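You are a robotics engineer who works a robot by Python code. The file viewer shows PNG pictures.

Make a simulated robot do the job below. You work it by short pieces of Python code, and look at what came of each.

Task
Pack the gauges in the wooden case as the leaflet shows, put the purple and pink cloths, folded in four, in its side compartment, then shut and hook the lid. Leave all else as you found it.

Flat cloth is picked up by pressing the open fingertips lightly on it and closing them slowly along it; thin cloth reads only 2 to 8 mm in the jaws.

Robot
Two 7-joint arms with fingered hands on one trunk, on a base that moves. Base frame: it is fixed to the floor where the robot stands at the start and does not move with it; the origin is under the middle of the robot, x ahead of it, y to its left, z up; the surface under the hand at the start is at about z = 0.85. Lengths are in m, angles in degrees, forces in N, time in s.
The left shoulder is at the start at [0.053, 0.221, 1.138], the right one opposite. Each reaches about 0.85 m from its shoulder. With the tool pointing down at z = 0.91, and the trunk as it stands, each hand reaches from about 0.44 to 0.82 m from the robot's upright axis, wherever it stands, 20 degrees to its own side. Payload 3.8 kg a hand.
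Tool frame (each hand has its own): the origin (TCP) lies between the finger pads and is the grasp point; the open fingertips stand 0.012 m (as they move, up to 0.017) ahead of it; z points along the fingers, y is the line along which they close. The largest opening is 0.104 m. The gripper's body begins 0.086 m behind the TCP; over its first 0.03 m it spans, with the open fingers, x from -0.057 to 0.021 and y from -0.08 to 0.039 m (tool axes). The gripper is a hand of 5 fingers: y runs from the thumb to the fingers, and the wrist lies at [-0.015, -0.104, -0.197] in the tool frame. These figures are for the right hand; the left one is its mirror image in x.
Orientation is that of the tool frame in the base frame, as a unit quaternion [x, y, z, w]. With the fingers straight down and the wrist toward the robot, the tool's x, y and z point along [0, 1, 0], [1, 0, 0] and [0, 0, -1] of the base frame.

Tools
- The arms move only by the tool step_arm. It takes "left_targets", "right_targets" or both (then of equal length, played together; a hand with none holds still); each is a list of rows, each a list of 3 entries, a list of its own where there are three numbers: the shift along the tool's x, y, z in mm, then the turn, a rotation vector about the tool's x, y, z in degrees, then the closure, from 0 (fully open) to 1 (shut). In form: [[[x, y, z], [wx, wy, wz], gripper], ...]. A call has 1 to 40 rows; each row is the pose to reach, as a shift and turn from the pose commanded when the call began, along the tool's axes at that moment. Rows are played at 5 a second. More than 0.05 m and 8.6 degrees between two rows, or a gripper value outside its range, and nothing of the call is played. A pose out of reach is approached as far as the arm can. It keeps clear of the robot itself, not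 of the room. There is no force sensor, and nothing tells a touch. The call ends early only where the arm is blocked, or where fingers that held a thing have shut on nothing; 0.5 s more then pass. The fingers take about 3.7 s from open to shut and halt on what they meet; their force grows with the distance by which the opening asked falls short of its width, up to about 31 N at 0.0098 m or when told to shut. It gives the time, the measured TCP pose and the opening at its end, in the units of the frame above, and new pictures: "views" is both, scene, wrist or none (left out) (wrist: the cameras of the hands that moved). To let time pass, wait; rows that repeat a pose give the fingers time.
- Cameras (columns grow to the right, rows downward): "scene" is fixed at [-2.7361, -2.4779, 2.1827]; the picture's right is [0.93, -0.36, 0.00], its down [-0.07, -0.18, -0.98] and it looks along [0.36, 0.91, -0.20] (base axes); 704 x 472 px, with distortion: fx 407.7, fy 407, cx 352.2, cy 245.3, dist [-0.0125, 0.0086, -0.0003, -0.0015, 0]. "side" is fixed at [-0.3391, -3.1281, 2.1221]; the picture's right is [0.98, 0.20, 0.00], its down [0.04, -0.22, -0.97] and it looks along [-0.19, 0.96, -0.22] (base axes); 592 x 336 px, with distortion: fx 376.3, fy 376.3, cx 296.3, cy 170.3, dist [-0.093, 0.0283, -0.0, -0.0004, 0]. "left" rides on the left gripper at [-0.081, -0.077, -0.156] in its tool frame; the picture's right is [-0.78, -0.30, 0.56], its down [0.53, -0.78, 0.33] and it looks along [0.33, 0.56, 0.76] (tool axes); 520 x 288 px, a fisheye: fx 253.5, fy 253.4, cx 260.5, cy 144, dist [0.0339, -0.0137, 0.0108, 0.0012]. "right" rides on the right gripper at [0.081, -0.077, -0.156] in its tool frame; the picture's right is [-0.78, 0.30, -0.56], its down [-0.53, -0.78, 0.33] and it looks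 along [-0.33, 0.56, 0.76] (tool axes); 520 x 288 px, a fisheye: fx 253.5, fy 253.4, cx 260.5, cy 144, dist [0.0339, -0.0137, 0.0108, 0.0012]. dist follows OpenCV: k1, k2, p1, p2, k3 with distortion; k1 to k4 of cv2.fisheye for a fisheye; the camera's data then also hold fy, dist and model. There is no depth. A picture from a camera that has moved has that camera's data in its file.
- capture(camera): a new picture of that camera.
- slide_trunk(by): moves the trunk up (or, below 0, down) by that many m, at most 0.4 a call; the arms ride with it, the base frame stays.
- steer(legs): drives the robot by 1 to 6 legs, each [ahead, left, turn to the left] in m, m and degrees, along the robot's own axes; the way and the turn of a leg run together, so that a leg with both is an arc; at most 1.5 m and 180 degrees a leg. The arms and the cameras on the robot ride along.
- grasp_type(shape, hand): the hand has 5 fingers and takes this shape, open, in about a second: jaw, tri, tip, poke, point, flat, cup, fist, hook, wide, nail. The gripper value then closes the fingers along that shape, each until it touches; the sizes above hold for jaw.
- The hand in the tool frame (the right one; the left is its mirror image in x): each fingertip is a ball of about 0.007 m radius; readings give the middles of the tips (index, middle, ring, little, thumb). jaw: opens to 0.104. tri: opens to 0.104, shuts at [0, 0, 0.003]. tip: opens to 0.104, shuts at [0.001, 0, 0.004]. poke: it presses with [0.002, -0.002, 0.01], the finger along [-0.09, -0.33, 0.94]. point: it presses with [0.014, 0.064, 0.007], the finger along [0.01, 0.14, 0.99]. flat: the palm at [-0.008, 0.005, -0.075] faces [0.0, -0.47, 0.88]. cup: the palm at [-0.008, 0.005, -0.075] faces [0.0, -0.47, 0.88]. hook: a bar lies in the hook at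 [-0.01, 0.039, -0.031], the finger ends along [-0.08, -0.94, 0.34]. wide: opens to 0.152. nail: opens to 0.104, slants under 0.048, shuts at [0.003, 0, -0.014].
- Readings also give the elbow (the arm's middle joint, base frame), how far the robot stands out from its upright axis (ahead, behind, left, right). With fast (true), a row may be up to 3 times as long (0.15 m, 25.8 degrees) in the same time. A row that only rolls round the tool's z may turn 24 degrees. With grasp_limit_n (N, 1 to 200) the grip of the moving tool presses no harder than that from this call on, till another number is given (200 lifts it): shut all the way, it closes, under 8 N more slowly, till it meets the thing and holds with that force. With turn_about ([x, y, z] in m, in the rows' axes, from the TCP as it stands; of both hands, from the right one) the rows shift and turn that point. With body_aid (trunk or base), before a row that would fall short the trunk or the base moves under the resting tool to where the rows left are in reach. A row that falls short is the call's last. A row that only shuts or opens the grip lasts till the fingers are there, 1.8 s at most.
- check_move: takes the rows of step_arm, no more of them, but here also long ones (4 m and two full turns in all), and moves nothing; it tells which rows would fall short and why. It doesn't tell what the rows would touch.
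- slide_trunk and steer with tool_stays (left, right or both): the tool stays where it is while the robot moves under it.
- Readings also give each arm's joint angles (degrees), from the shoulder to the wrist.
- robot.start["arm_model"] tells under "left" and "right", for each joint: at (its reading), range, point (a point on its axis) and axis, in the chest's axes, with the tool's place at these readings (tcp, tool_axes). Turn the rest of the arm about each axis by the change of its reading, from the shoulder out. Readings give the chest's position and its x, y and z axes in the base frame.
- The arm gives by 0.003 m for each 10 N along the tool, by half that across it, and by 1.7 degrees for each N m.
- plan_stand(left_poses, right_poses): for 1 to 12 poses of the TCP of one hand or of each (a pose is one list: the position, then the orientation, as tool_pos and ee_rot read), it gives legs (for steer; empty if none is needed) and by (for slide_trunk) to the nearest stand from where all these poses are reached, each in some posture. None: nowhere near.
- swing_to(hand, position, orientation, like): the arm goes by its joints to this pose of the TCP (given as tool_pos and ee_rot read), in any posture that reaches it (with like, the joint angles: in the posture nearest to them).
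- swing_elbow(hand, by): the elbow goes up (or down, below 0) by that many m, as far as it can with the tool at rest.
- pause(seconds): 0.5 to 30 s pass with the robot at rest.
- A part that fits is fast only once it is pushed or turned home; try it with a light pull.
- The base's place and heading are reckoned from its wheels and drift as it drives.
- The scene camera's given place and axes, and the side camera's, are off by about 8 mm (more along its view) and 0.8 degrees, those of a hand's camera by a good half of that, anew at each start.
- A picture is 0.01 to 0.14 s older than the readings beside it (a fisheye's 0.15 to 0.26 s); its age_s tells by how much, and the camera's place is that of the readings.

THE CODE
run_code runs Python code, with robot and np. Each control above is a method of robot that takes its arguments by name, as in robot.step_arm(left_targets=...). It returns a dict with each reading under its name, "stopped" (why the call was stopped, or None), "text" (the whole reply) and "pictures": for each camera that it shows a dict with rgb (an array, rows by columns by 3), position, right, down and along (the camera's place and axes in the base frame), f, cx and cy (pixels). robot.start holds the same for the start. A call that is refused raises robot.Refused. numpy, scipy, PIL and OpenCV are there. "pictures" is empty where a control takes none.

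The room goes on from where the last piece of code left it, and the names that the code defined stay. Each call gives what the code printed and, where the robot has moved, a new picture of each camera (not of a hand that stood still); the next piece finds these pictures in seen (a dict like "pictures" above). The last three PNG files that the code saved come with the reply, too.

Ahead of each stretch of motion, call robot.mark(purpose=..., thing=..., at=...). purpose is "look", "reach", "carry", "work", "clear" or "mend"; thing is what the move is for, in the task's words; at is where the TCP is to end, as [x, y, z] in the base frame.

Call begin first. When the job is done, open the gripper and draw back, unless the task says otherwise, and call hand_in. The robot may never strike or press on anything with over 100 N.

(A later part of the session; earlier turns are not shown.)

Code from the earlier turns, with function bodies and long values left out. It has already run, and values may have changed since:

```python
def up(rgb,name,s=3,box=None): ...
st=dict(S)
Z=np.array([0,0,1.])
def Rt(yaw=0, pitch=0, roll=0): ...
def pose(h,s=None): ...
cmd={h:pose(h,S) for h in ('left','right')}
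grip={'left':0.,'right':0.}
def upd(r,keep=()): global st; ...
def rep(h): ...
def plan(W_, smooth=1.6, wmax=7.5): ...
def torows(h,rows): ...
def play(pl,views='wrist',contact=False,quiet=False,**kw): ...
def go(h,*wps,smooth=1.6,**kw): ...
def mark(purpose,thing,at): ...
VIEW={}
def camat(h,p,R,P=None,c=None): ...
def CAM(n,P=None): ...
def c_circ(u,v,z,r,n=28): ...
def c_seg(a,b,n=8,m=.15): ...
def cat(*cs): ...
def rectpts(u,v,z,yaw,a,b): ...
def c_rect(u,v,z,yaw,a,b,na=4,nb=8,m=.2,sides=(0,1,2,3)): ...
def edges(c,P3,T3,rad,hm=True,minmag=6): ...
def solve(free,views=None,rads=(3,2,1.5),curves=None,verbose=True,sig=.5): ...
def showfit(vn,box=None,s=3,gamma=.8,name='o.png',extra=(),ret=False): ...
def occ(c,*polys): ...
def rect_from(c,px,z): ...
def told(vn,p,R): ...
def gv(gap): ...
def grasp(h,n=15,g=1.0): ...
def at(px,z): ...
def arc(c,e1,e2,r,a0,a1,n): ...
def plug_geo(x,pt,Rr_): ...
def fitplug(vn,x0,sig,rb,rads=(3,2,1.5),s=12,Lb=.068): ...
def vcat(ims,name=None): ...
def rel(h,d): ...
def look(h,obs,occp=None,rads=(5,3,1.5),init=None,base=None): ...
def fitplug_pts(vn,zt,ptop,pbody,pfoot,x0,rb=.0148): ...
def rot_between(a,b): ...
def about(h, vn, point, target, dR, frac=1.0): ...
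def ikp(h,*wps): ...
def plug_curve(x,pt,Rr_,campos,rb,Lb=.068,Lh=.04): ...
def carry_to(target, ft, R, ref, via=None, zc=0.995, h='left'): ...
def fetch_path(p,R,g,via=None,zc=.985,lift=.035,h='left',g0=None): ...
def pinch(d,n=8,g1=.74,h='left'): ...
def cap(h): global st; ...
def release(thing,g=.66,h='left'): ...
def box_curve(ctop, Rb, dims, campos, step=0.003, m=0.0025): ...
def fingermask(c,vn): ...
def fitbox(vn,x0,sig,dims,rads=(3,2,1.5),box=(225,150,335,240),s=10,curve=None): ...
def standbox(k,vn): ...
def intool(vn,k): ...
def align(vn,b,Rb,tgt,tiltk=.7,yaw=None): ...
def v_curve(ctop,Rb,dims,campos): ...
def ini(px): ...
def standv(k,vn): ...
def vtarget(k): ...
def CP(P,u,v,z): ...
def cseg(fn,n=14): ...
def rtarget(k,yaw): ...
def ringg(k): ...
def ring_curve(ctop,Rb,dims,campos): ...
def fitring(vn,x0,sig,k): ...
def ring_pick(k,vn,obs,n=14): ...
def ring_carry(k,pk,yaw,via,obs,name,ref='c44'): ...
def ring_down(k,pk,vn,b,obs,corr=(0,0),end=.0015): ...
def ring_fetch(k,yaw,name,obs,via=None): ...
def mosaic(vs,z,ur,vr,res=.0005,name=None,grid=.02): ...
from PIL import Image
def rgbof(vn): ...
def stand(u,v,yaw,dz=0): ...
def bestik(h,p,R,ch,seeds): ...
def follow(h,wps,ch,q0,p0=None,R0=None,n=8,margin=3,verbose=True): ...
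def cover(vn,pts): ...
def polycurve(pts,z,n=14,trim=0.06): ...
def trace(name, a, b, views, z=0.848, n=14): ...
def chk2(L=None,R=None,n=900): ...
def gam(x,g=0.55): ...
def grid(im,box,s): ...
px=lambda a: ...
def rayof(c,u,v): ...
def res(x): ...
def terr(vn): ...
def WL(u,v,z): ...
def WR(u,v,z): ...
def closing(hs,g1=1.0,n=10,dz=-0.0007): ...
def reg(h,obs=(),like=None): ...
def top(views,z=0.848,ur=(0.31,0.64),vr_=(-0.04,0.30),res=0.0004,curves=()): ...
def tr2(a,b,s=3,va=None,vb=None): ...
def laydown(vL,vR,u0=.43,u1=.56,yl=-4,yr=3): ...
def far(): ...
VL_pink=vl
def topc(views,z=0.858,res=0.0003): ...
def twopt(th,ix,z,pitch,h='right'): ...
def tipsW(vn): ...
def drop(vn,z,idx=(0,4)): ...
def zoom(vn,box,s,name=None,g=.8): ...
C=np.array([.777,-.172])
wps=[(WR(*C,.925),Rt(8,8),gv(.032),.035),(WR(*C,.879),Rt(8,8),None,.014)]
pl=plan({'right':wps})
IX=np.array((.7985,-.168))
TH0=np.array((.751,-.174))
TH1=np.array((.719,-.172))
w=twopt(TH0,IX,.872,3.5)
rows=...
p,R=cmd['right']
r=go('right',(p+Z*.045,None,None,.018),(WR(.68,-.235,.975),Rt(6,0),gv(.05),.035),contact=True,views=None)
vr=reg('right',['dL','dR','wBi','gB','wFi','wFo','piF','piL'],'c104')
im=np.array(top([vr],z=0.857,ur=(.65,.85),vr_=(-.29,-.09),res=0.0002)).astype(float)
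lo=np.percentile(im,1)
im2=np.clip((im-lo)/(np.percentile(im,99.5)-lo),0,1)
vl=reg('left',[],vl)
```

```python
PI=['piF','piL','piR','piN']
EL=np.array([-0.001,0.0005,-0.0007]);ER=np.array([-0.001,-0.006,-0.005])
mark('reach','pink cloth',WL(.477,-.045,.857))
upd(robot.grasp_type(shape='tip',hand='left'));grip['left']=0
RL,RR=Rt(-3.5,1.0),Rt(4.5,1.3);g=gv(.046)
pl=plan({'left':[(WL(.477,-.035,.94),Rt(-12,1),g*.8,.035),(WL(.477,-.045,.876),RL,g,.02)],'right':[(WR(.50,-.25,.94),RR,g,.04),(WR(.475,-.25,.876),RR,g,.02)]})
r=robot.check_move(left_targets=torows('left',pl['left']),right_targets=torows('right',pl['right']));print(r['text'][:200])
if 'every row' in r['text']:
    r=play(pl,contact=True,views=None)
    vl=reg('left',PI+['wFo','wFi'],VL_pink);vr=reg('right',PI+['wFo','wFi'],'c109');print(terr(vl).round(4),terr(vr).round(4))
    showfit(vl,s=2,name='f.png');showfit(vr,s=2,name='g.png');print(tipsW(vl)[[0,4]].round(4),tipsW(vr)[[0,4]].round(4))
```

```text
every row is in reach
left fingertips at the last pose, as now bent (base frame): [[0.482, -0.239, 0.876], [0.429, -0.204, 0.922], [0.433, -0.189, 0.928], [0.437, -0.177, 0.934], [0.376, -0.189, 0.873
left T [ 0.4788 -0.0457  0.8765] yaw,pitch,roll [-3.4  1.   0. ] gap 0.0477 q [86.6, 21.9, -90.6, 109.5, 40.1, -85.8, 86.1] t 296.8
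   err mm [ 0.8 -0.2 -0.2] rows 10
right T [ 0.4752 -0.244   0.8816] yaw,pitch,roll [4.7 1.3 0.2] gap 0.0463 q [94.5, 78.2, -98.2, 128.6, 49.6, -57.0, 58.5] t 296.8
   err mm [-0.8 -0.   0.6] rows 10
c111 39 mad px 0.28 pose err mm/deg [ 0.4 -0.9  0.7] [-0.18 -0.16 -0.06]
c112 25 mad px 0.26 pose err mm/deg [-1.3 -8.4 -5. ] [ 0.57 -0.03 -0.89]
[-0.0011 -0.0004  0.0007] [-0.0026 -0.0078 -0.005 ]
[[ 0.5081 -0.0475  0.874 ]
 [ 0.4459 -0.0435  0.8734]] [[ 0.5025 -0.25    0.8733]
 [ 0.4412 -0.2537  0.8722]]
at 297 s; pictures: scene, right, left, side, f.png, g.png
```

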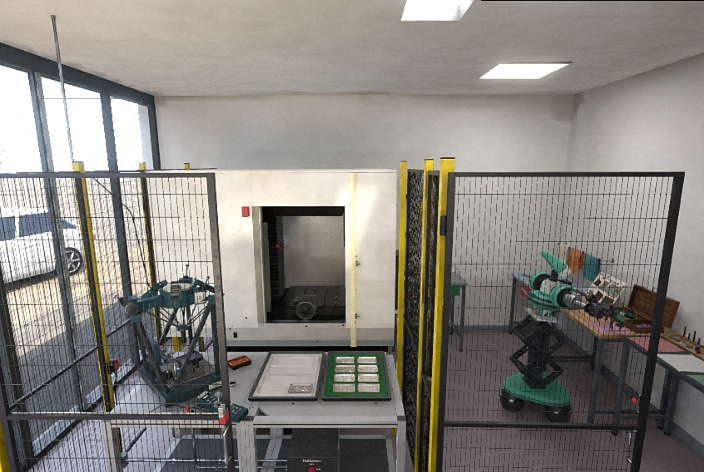

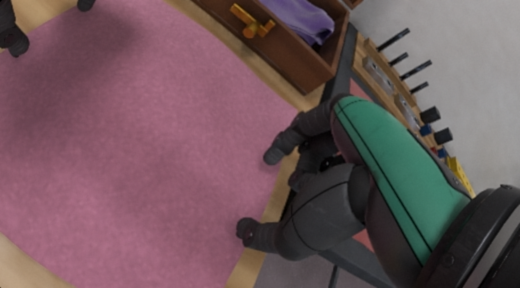

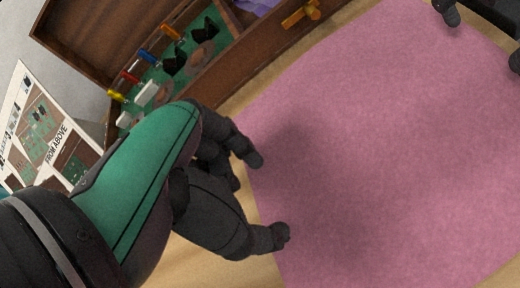

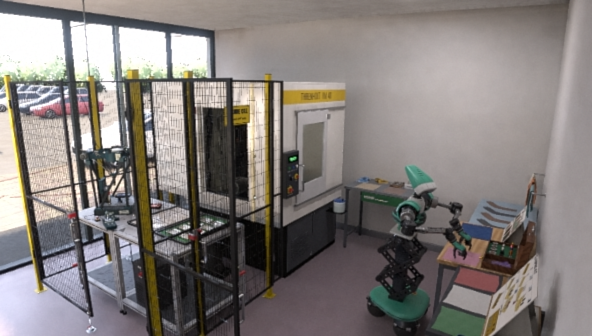

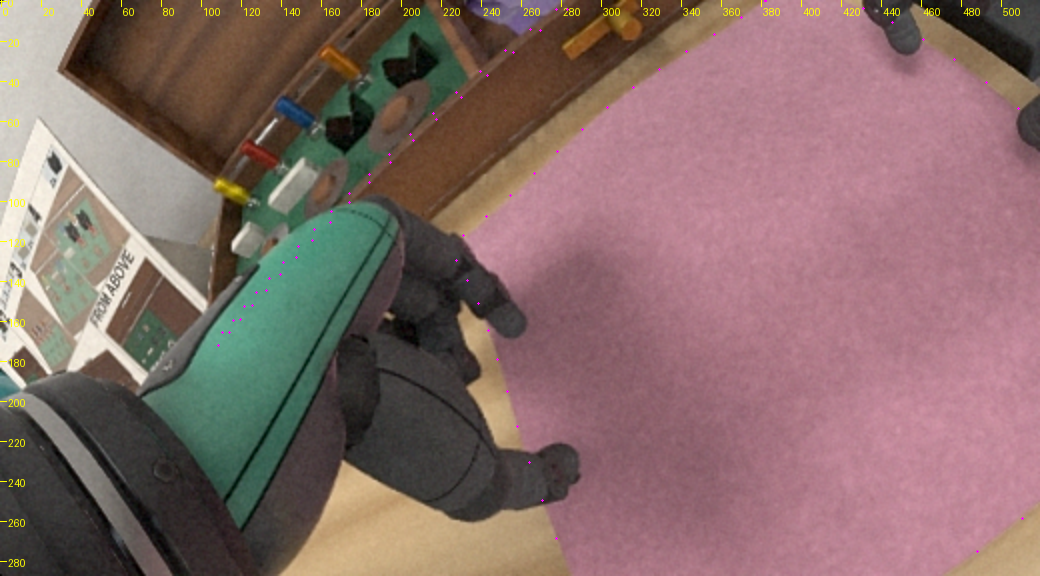

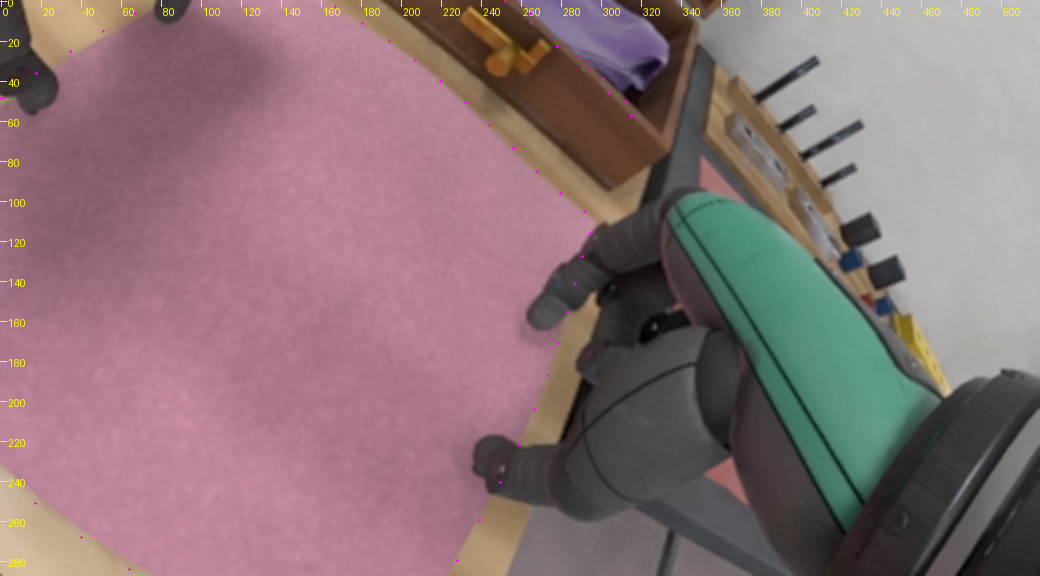

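```python
EL=np.array([-0.001,-0.0004,0.0005]);ER=np.array([-0.0026,-0.0078,-0.005])
RL,RR=Rt(-3.5,0.9),Rt(4.5,1.25)
pl=plan({'left':[(WL(.4775,-.045,.856),RL,None,.007)],'right':[(WR(.4755,-.250,.856),RR,None,.007)]})
r=play(pl,contact=True,views=None)
eL=(pose('left')[0]-cmd['left'][0])[2];eR=(pose('right')[0]-cmd['right'][0])[2];print(eL,eR)
mark('work','pink cloth',cmd['left'][0])
if 0.001<eL<.006 and 0.001<eR<.006:
    pl={h:[(cmd[h][0]+Z*(e-.003),cmd[h][1],float(x)) for x in np.linspace(grip[h],1,7)[1:]] for h,e in (('left',eL),('right',eR))}
    r=play(pl,contact=True,views=None,grasp_limit_n=12);print(st['left_fingertips'][::4],st['right_fingertips'][::4])
vl=reg('left',[],vl);vr=reg('right',[],vr)
top([vl,vr],ur=(.31,.64),vr_=(-.31,.02),curves=PI).save('f.png');up(VIEW[vl]['rgb'],'g.png',3);up(VIEW[vr]['rgb'],'h.png',3)
```

```text
left T [ 0.4784 -0.0456  0.8593] yaw,pitch,roll [-3.3  0.8  0. ] gap 0.0473 q [85.9, 21.8, -92.5, 108.5, 38.9, -83.8, 87.0] t 298.3
   err mm [-0.1 -1.   3.8] rows 5
right T [ 0.4775 -0.2421  0.8634] yaw,pitch,roll [4.7 1.3 0.2] gap 0.0461 q [92.4, 76.8, -99.2, 127.1, 46.5, -55.3, 60.3] t 298.3
   err mm [-0.6  0.1  2.4] rows 5
0.0037999999999999146 0.0023999999999999577
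left T [ 0.4788 -0.045   0.8575] yaw,pitch,roll [-3.5  1.1 -0. ] gap 0.0056 q [85.8, 21.8, -92.7, 108.7, 38.3, -83.8, 87.3] t 303.9
   err mm [ 0.3 -0.4  1.2] rows 6
right T [ 0.4772 -0.2416  0.8631] yaw,pitch,roll [4.3 1.3 0.2] gap 0.0 q [92.3, 76.7, -99.2, 127.3, 46.2, -55.7, 61.0] t 303.9
   err mm [-0.9  0.6  2.7] rows 6
[[-0.0017, 0.0063, 0.0032], [-0.0003, -0.0032, 0.001]] [[0.0002, 0.0035, 0.0048], [0.0, -0.0047, 0.0029]]
at 304 s; pictures: scene, right, left, side, f.png, g.png, h.png
```

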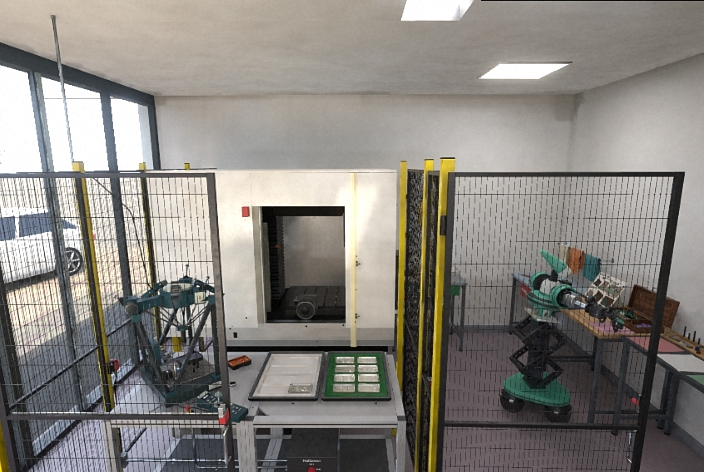

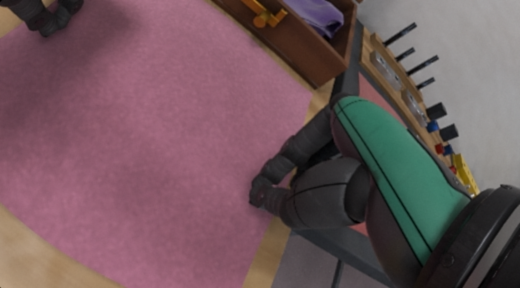

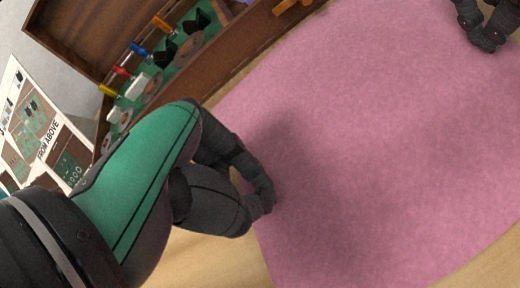

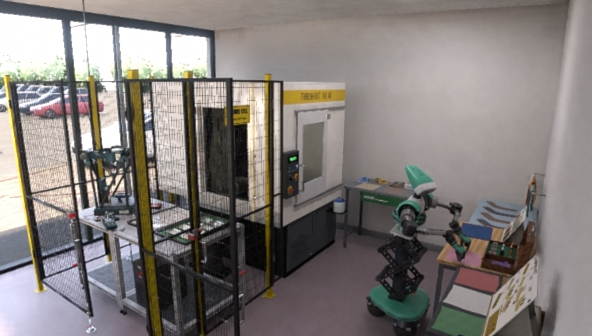

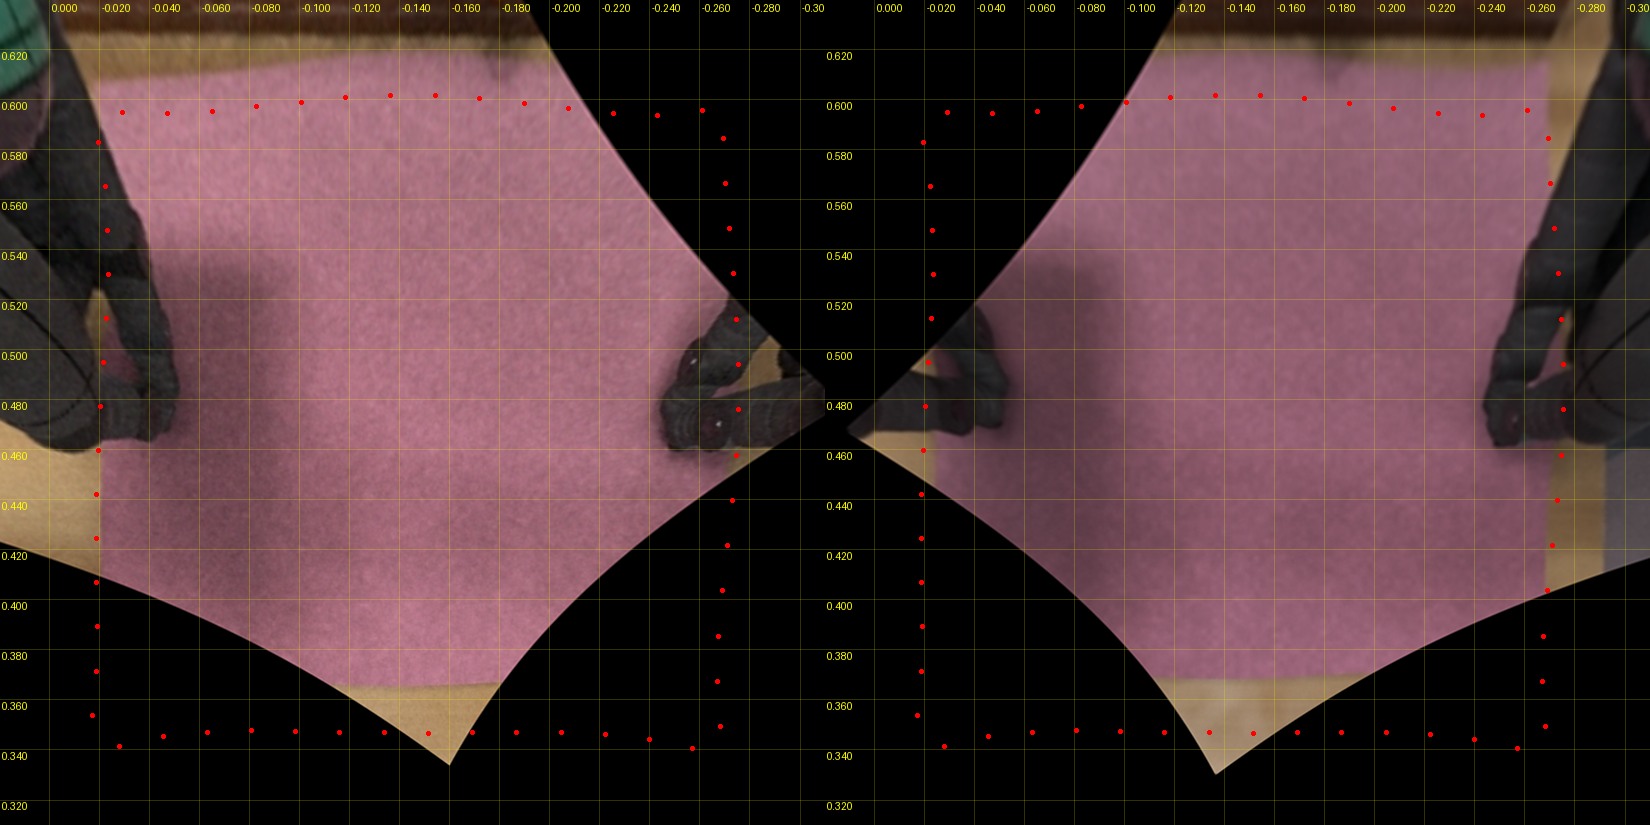

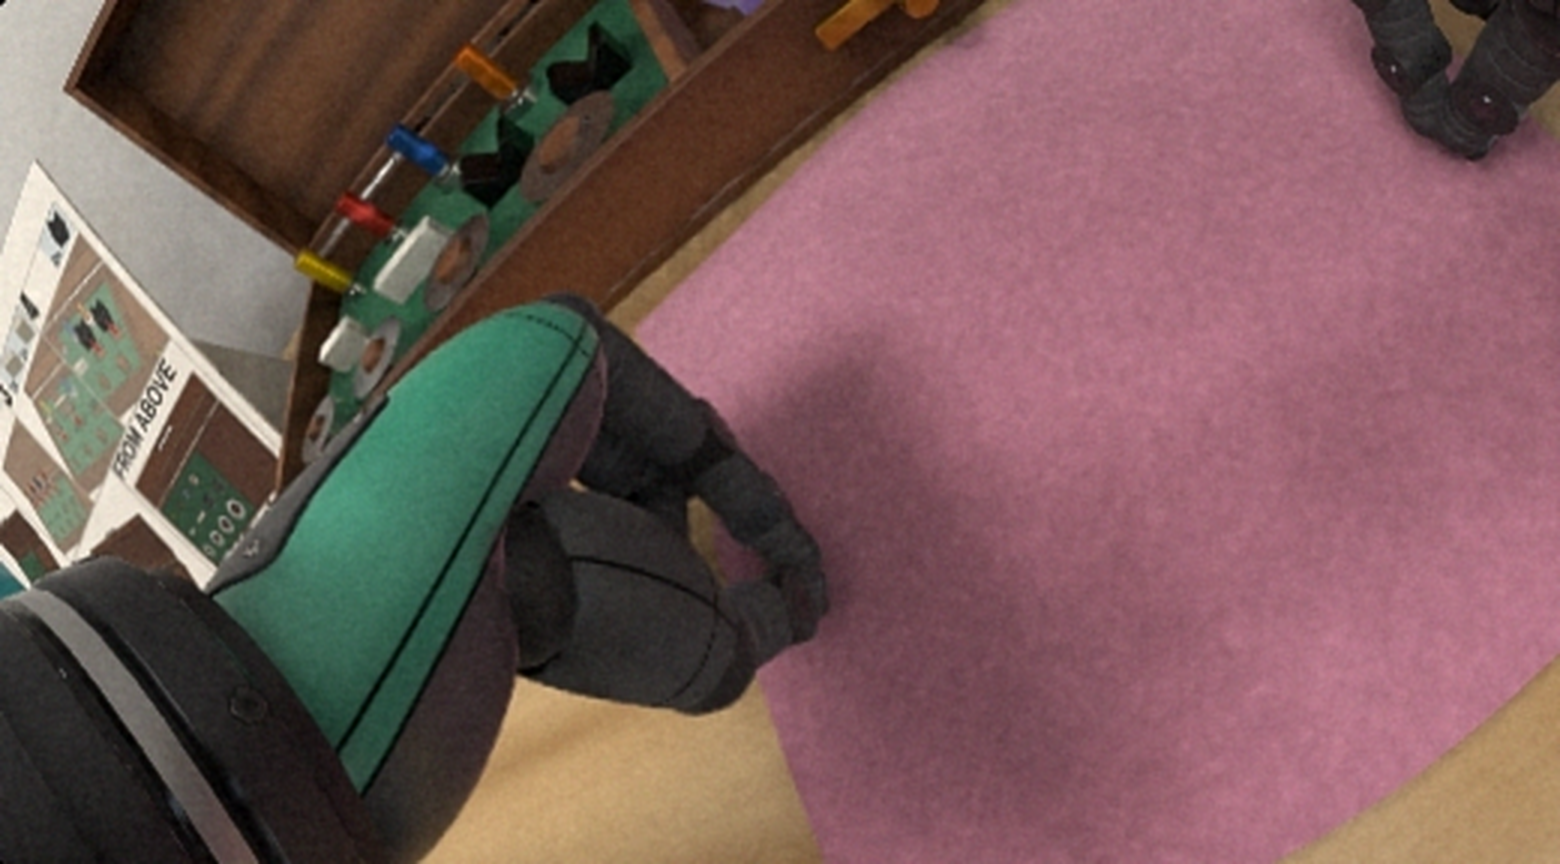

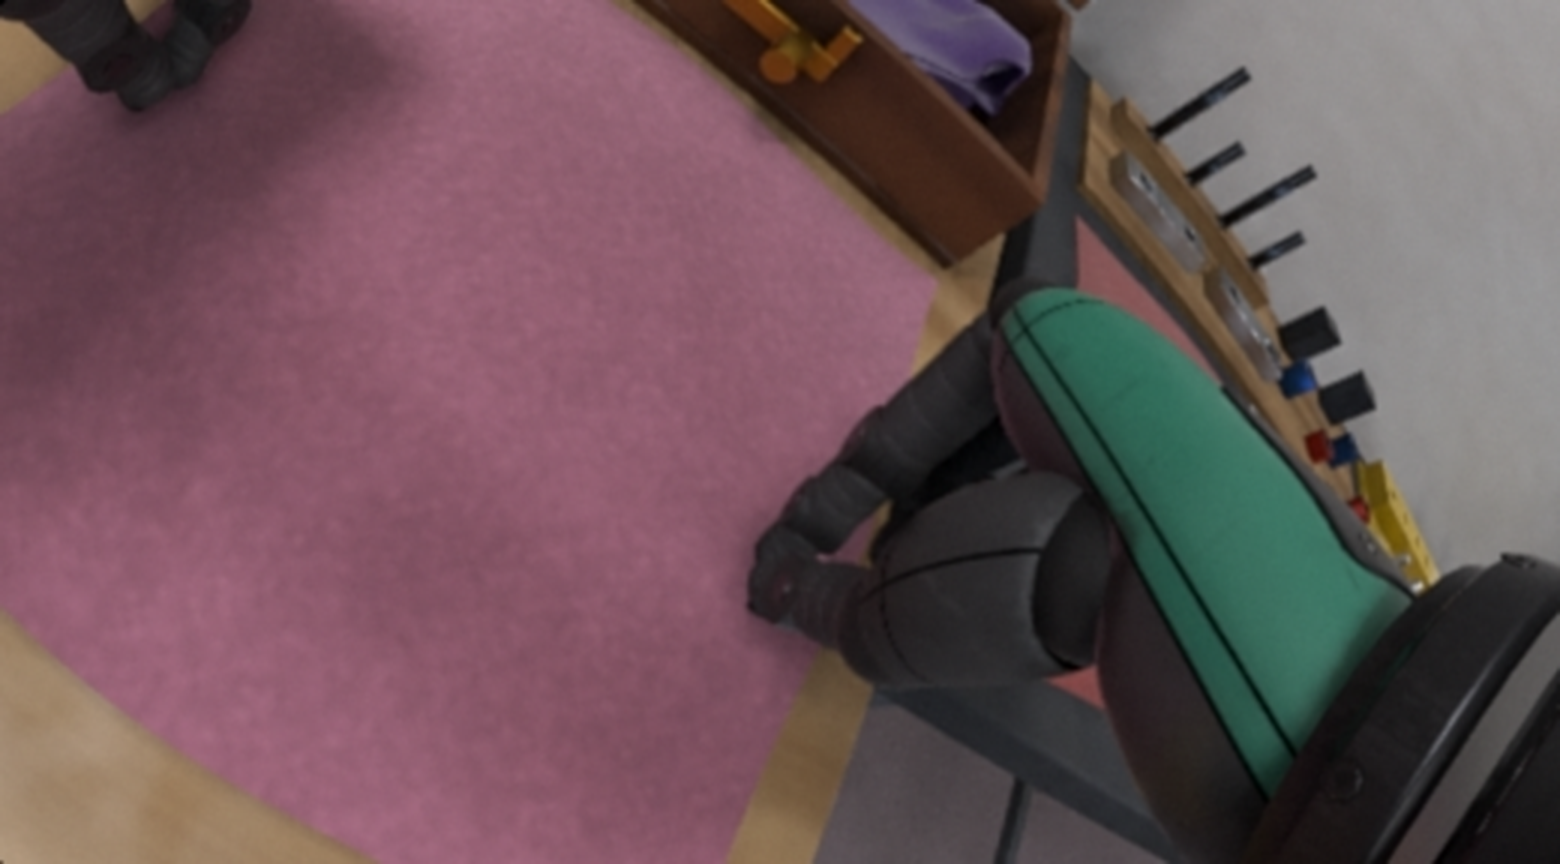

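```python
mark('mend','pink cloth',WL(.491,-.045,.855))
RL,RR=Rt(-3,0.4),Rt(4,0.75);g=gv(.080)
pL,pR=cmd['left'][0],cmd['right'][0]
pl=plan({'left':[(pL+Z*.012,None,.97,.012),(WL(.491,-.045,.870),RL,g,.01),(WL(.491,-.045,.8553),RL,g,.007)],'right':[(pR+Z*.012,None,.97,.012),(WR(.491,-.250,.870),RR,g,.01),(WR(.491,-.250,.8543),RR,g,.007)]})
# let the fingers reach their opening before the tips touch
for h in pl:
    k=max(i for i,x in enumerate(pl[h]) if x[0][2]>pl[h][-1][0][2]+.012);pl[h]=pl[h][:k+1]+[(pl[h][k][0]-Z*.002*j,pl[h][k][1],g) for j in (1,2)]+[x for x in pl[h][k+1:] if x[0][2]<pl[h][k][0][2]-.005]
n=min(len(pl['left']),len(pl['right']));print(len(pl['left']),len(pl['right']))
for h in pl:
    while len(pl[h])>n: del pl[h][-2]
r=play(pl,contact=True,views=None)
eL=(pose('left')[0]-cmd['left'][0])[2];eR=(pose('right')[0]-cmd['right'][0])[2];print(eL,eR,st['left_fingertips'][::4],st['right_fingertips'][::4])
vl=reg('left',[],vl);vr=reg('right',[],vr)
top([vl,vr],ur=(.31,.64),vr_=(-.31,.02),curves=PI).save('f.png')
```

```text
14 14
left T [ 0.4922 -0.0451  0.8581] yaw,pitch,roll [-2.9  0.3 -0. ] gap 0.0835 q [85.5, 21.2, -91.4, 105.5, 39.7, -83.0, 85.0] t 307.2
   err mm [ 0.2 -0.5  3.3] rows 14
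right T [ 0.4935 -0.2422  0.8622] yaw,pitch,roll [ 4.   0.5 -0.1] gap 0.0832 q [96.0, 73.7, -102.3, 123.5, 48.5, -55.4, 60.3] t 307.2
   err mm [-0.1 -0.   2.9] rows 14
0.0032999999999999696 0.0029000000000000137 [[-0.0001, 0.0461, 0.0054], [0.0008, -0.0498, 0.0029]] [[0.0002, 0.0483, 0.0035], [-0.0004, -0.0497, 0.0025]]
at 308 s; pictures: scene, right, left, side, f.png
```

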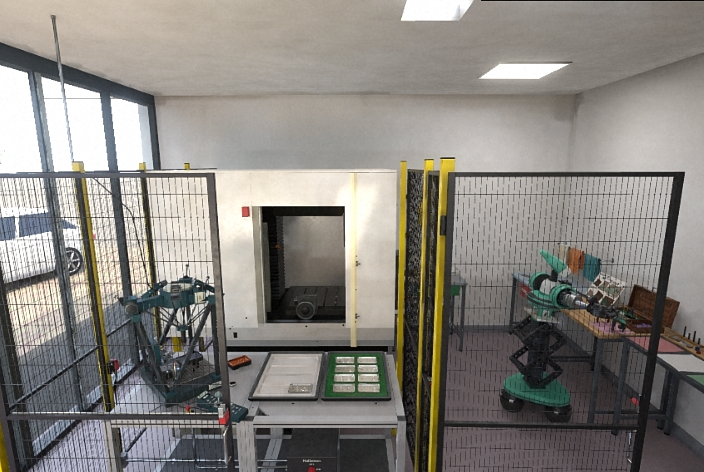

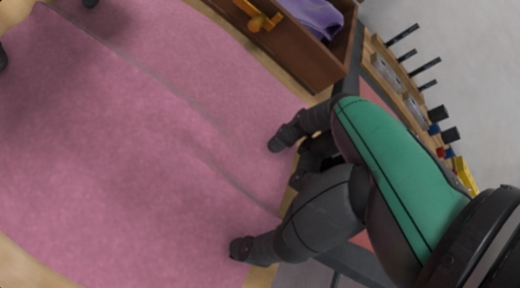

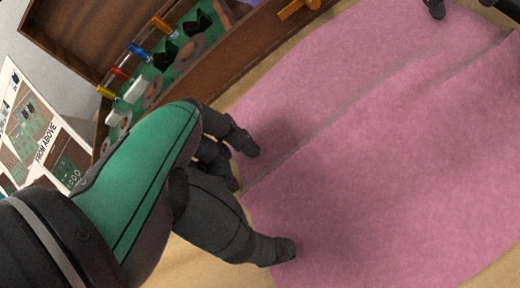

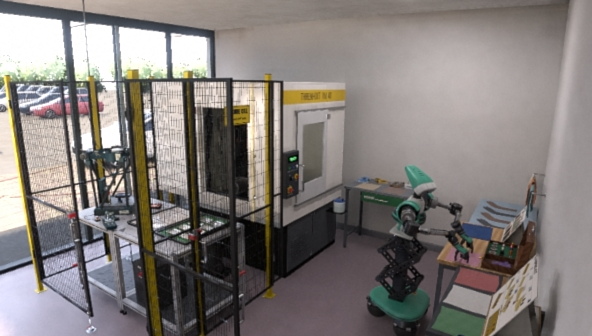

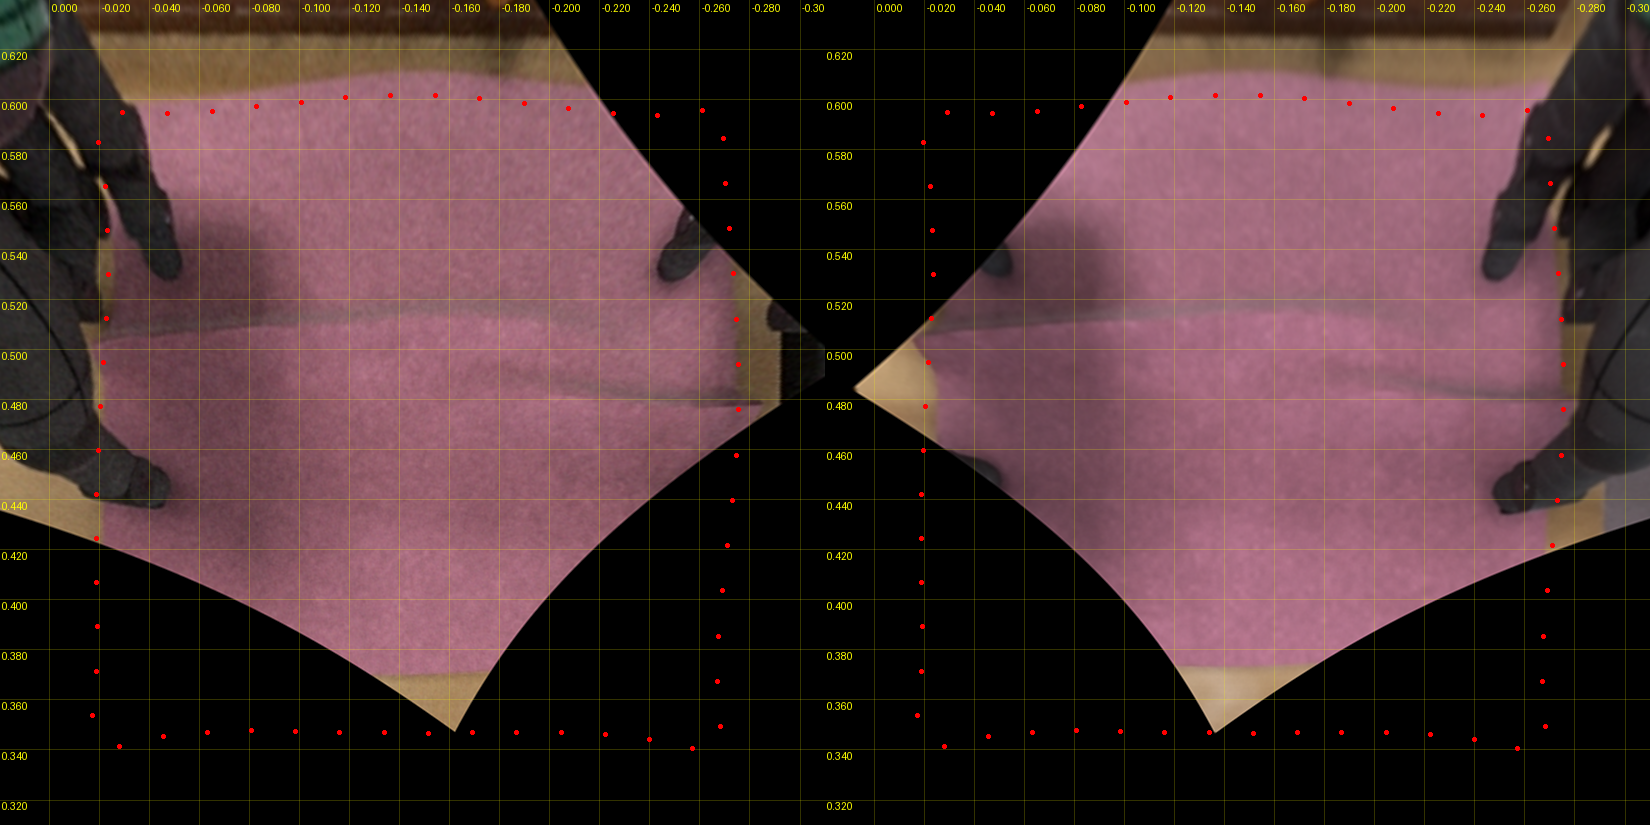

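```python
mark('work','pink cloth',cmd['left'][0])
pl={h:[(cmd[h][0]-Z*.0005,Rt(y,p0+(p1-p0)*t),float(grip[h]+(gv(.04)-grip[h])*t)) for t in np.linspace(0,1,9)[1:]] for h,y,p0,p1 in (('left',-3,.4,.5),('right',4,.75,.85))}
r=play(pl,contact=True,views=None,grasp_limit_n=15);print(st['left_fingertips'][::4],st['right_fingertips'][::4])
vl=reg('left',[],vl);vr=reg('right',[],vr)
top([vl,vr],ur=(.31,.64),vr_=(-.31,.02),curves=PI).save('f.png');up(VIEW[vl]['rgb'],'g.png',3);up(VIEW[vr]['rgb'],'h.png',3)
```

```text
STOPPED stopped in row 4 (right hand): the held thing left the tool; the commanded pose is now the measured one
left T [ 0.4931 -0.0445  0.8581] yaw,pitch,roll [-2.9 -0.1  0.1] gap 0.04 q [85.6, 21.3, -91.2, 105.5, 40.0, -83.1, 84.8] t 310.7
   err mm [1.1 0.1 3.8] rows 8
right T [ 0.4944 -0.2421  0.8624] yaw,pitch,roll [ 4.   0.5 -0.1] gap 0.0673 q [96.1, 73.7, -102.1, 123.5, 48.6, -55.5, 60.3] t 310.7
   err mm [0.8 0.1 3.6] rows 8
[[-0.001, 0.0172, 0.0007], [0.0004, -0.0231, 0.0014]] [[0.0001, 0.0378, 0.004], [0.0001, -0.0477, 0.0031]]
at 312 s; pictures: scene, right, left, side, f.png, g.png, h.png
```

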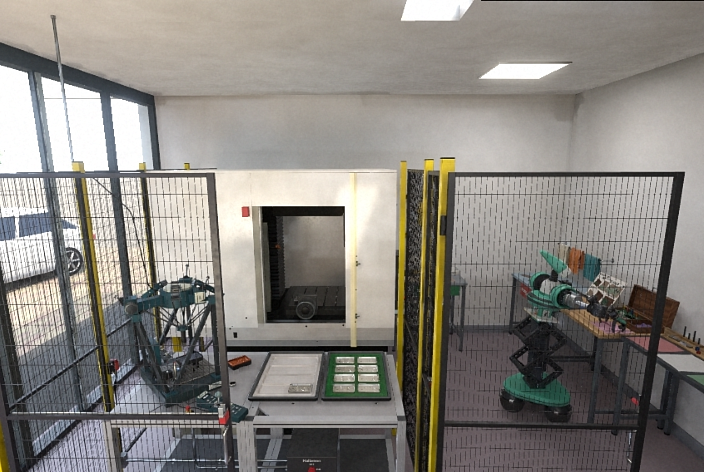

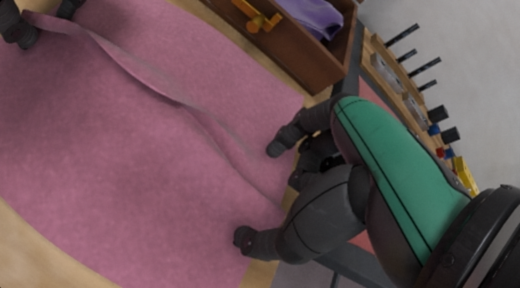

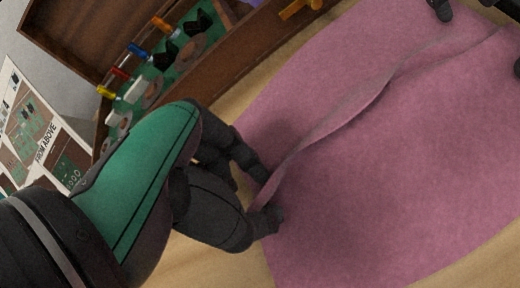

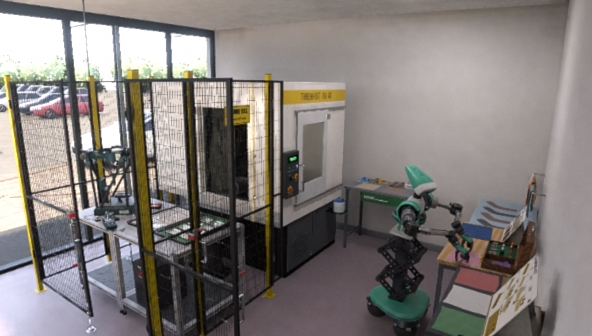

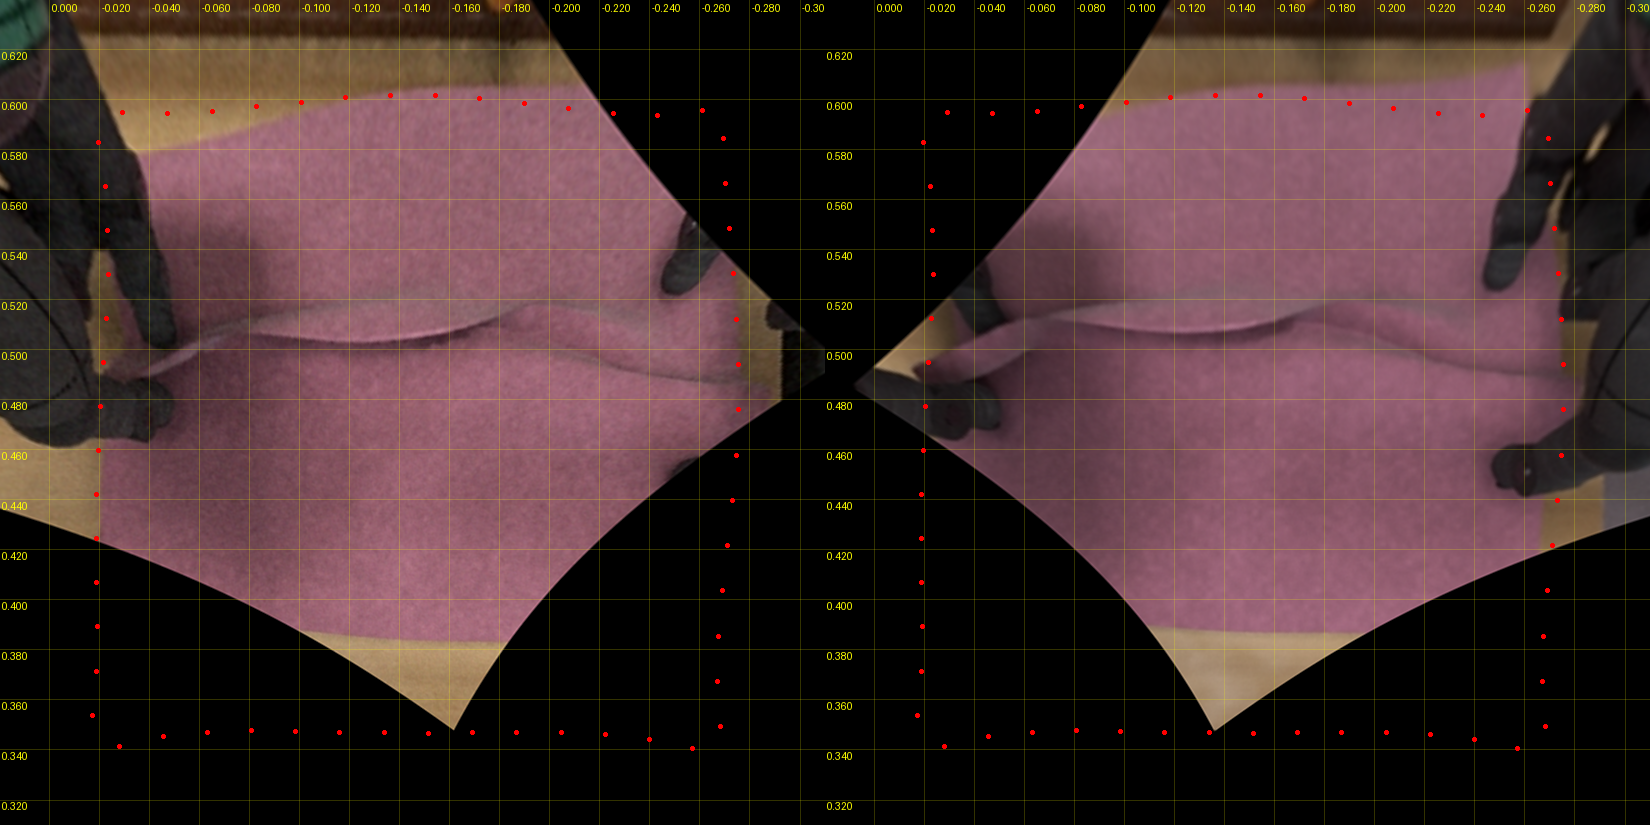

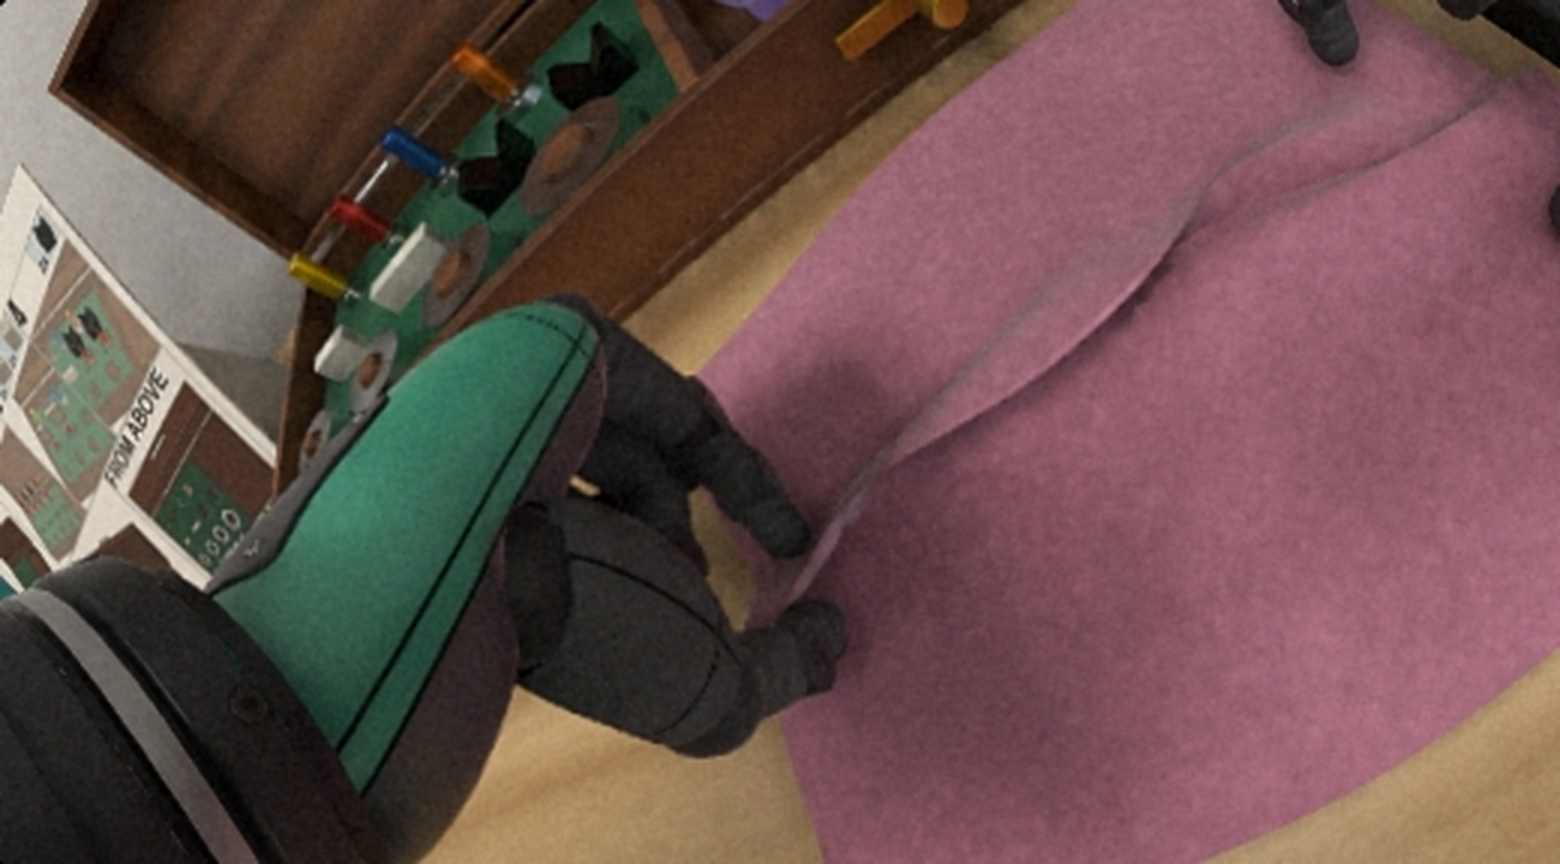

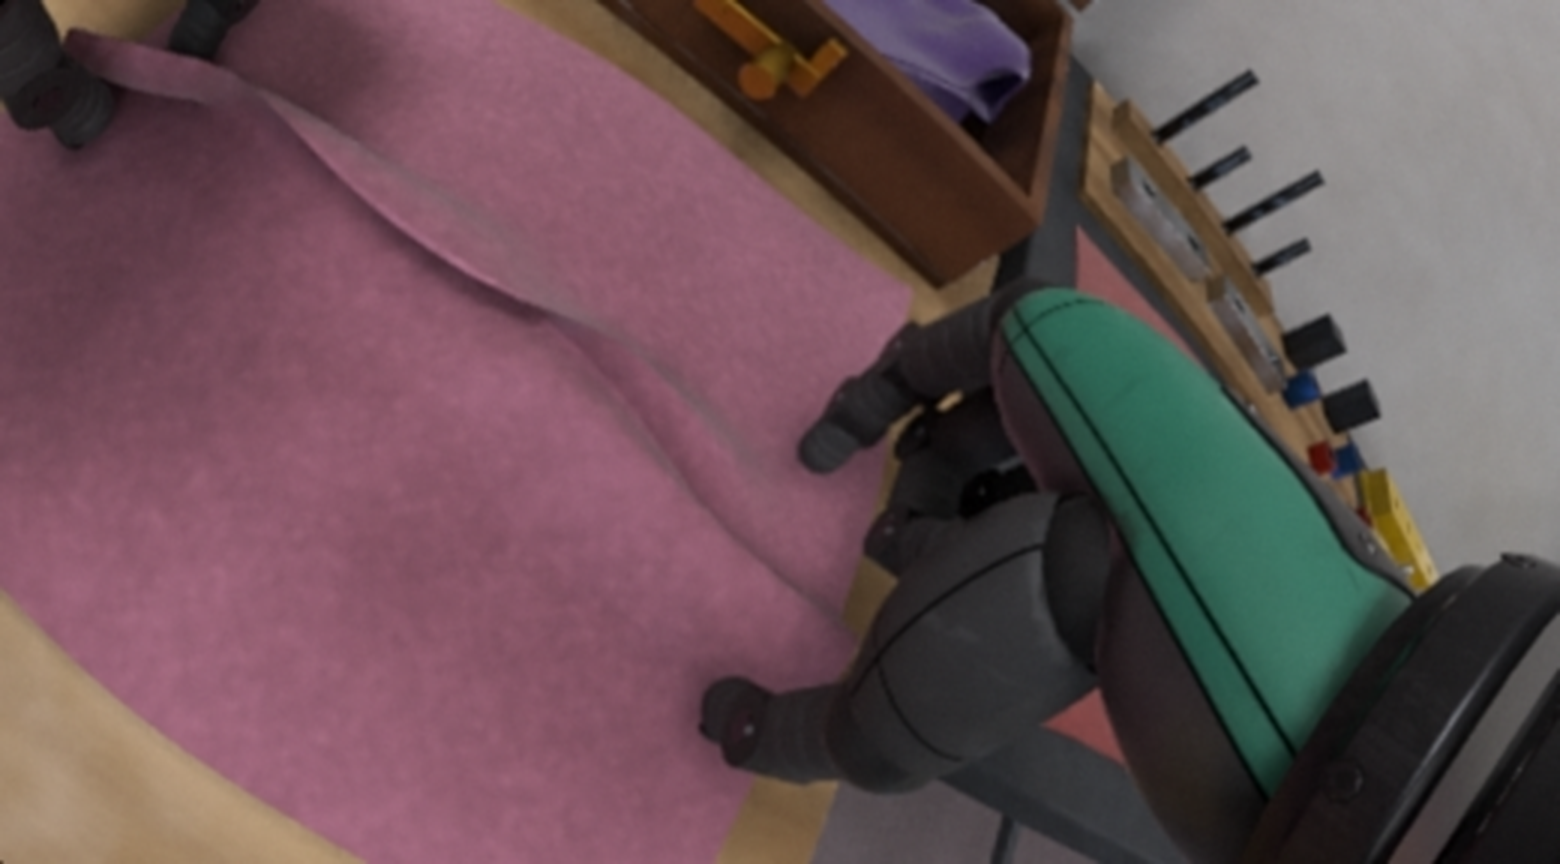

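```python
grip['left']=gv(.04);grip['right']=gv(.067)
(pL,RL),(pR,_)=cmd['left'],cmd['right'];RR=Rt(4,0.25)
q=WR(.504,-.250,.8);q[2]=pR[2]
rowsR=[(pR+Z*.005,RR,grip['right']),(q+Z*.005,RR,grip['right']),(q+Z*.001,RR,grip['right']),(q-Z*.003,RR,grip['right'])]
rowsL=[(pL-Z*.0005*i,RL,grip['left']) for i in (1,2,3,4)]
r=play({'left':rowsL,'right':rowsR},contact=True,views=None)
pl={h:[(cmd[h][0],cmd[h][1],1.0)] for h in ('left','right')}
r=play(pl,contact=True,views=None,grasp_limit_n=12);print(st['left_fingertips'][::4],st['right_fingertips'][::4])
vl=reg('left',[],vl);vr=reg('right',[],vr)
top([vl,vr],ur=(.31,.64),vr_=(-.31,.02),curves=PI).save('f.png');up(VIEW[vl]['rgb'],'g.png',3);up(VIEW[vr]['rgb'],'h.png',3);rep('left');rep('right')
```

```text
left T [ 0.4939 -0.0449  0.8586] yaw,pitch,roll [-2.9  0.2  0. ] gap 0.0434 q [85.5, 21.2, -91.2, 105.3, 39.8, -82.9, 84.7] t 313.2
   err mm [ 0.8 -0.3  2.5] rows 4
right T [ 0.5068 -0.2421  0.8622] yaw,pitch,roll [ 3.9 -0.   0. ] gap 0.0697 q [95.8, 71.5, -101.4, 120.3, 50.5, -55.2, 58.8] t 313.2
   err mm [0.2 0.1 2.8] rows 4
left T [ 0.4927 -0.0451  0.858 ] yaw,pitch,roll [-2.9  0.4 -0.1] gap 0.0088 q [85.4, 21.2, -91.3, 105.5, 39.5, -82.9, 84.9] t 316.9
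   err mm [-0.4 -0.6  1.9] rows 1
right T [ 0.5064 -0.2419  0.8627] yaw,pitch,roll [3.9 0.2 0. ] gap 0.0023 q [95.8, 71.6, -101.4, 120.5, 50.2, -55.2, 58.9] t 316.9
   err mm [-0.2  0.3  3.3] rows 1
[[-0.0005, 0.0072, 0.0026], [-0.002, -0.0079, 0.0028]] [[0.0025, -0.0007, 0.003], [-0.0005, -0.0151, 0.0027]]
left T [ 0.4927 -0.0451  0.858 ] yaw,pitch,roll [-2.9  0.4 -0.1] gap 0.0088 q [85.4, 21.2, -91.3, 105.5, 39.5, -82.9, 84.9] t 316.9
right T [ 0.5064 -0.2419  0.8627] yaw,pitch,roll [3.9 0.2 0. ] gap 0.0023 q [95.8, 71.6, -101.4, 120.5, 50.2, -55.2, 58.9] t 316.9
at 317 s; pictures: scene, right, left, side, f.png, g.png, h.png
```

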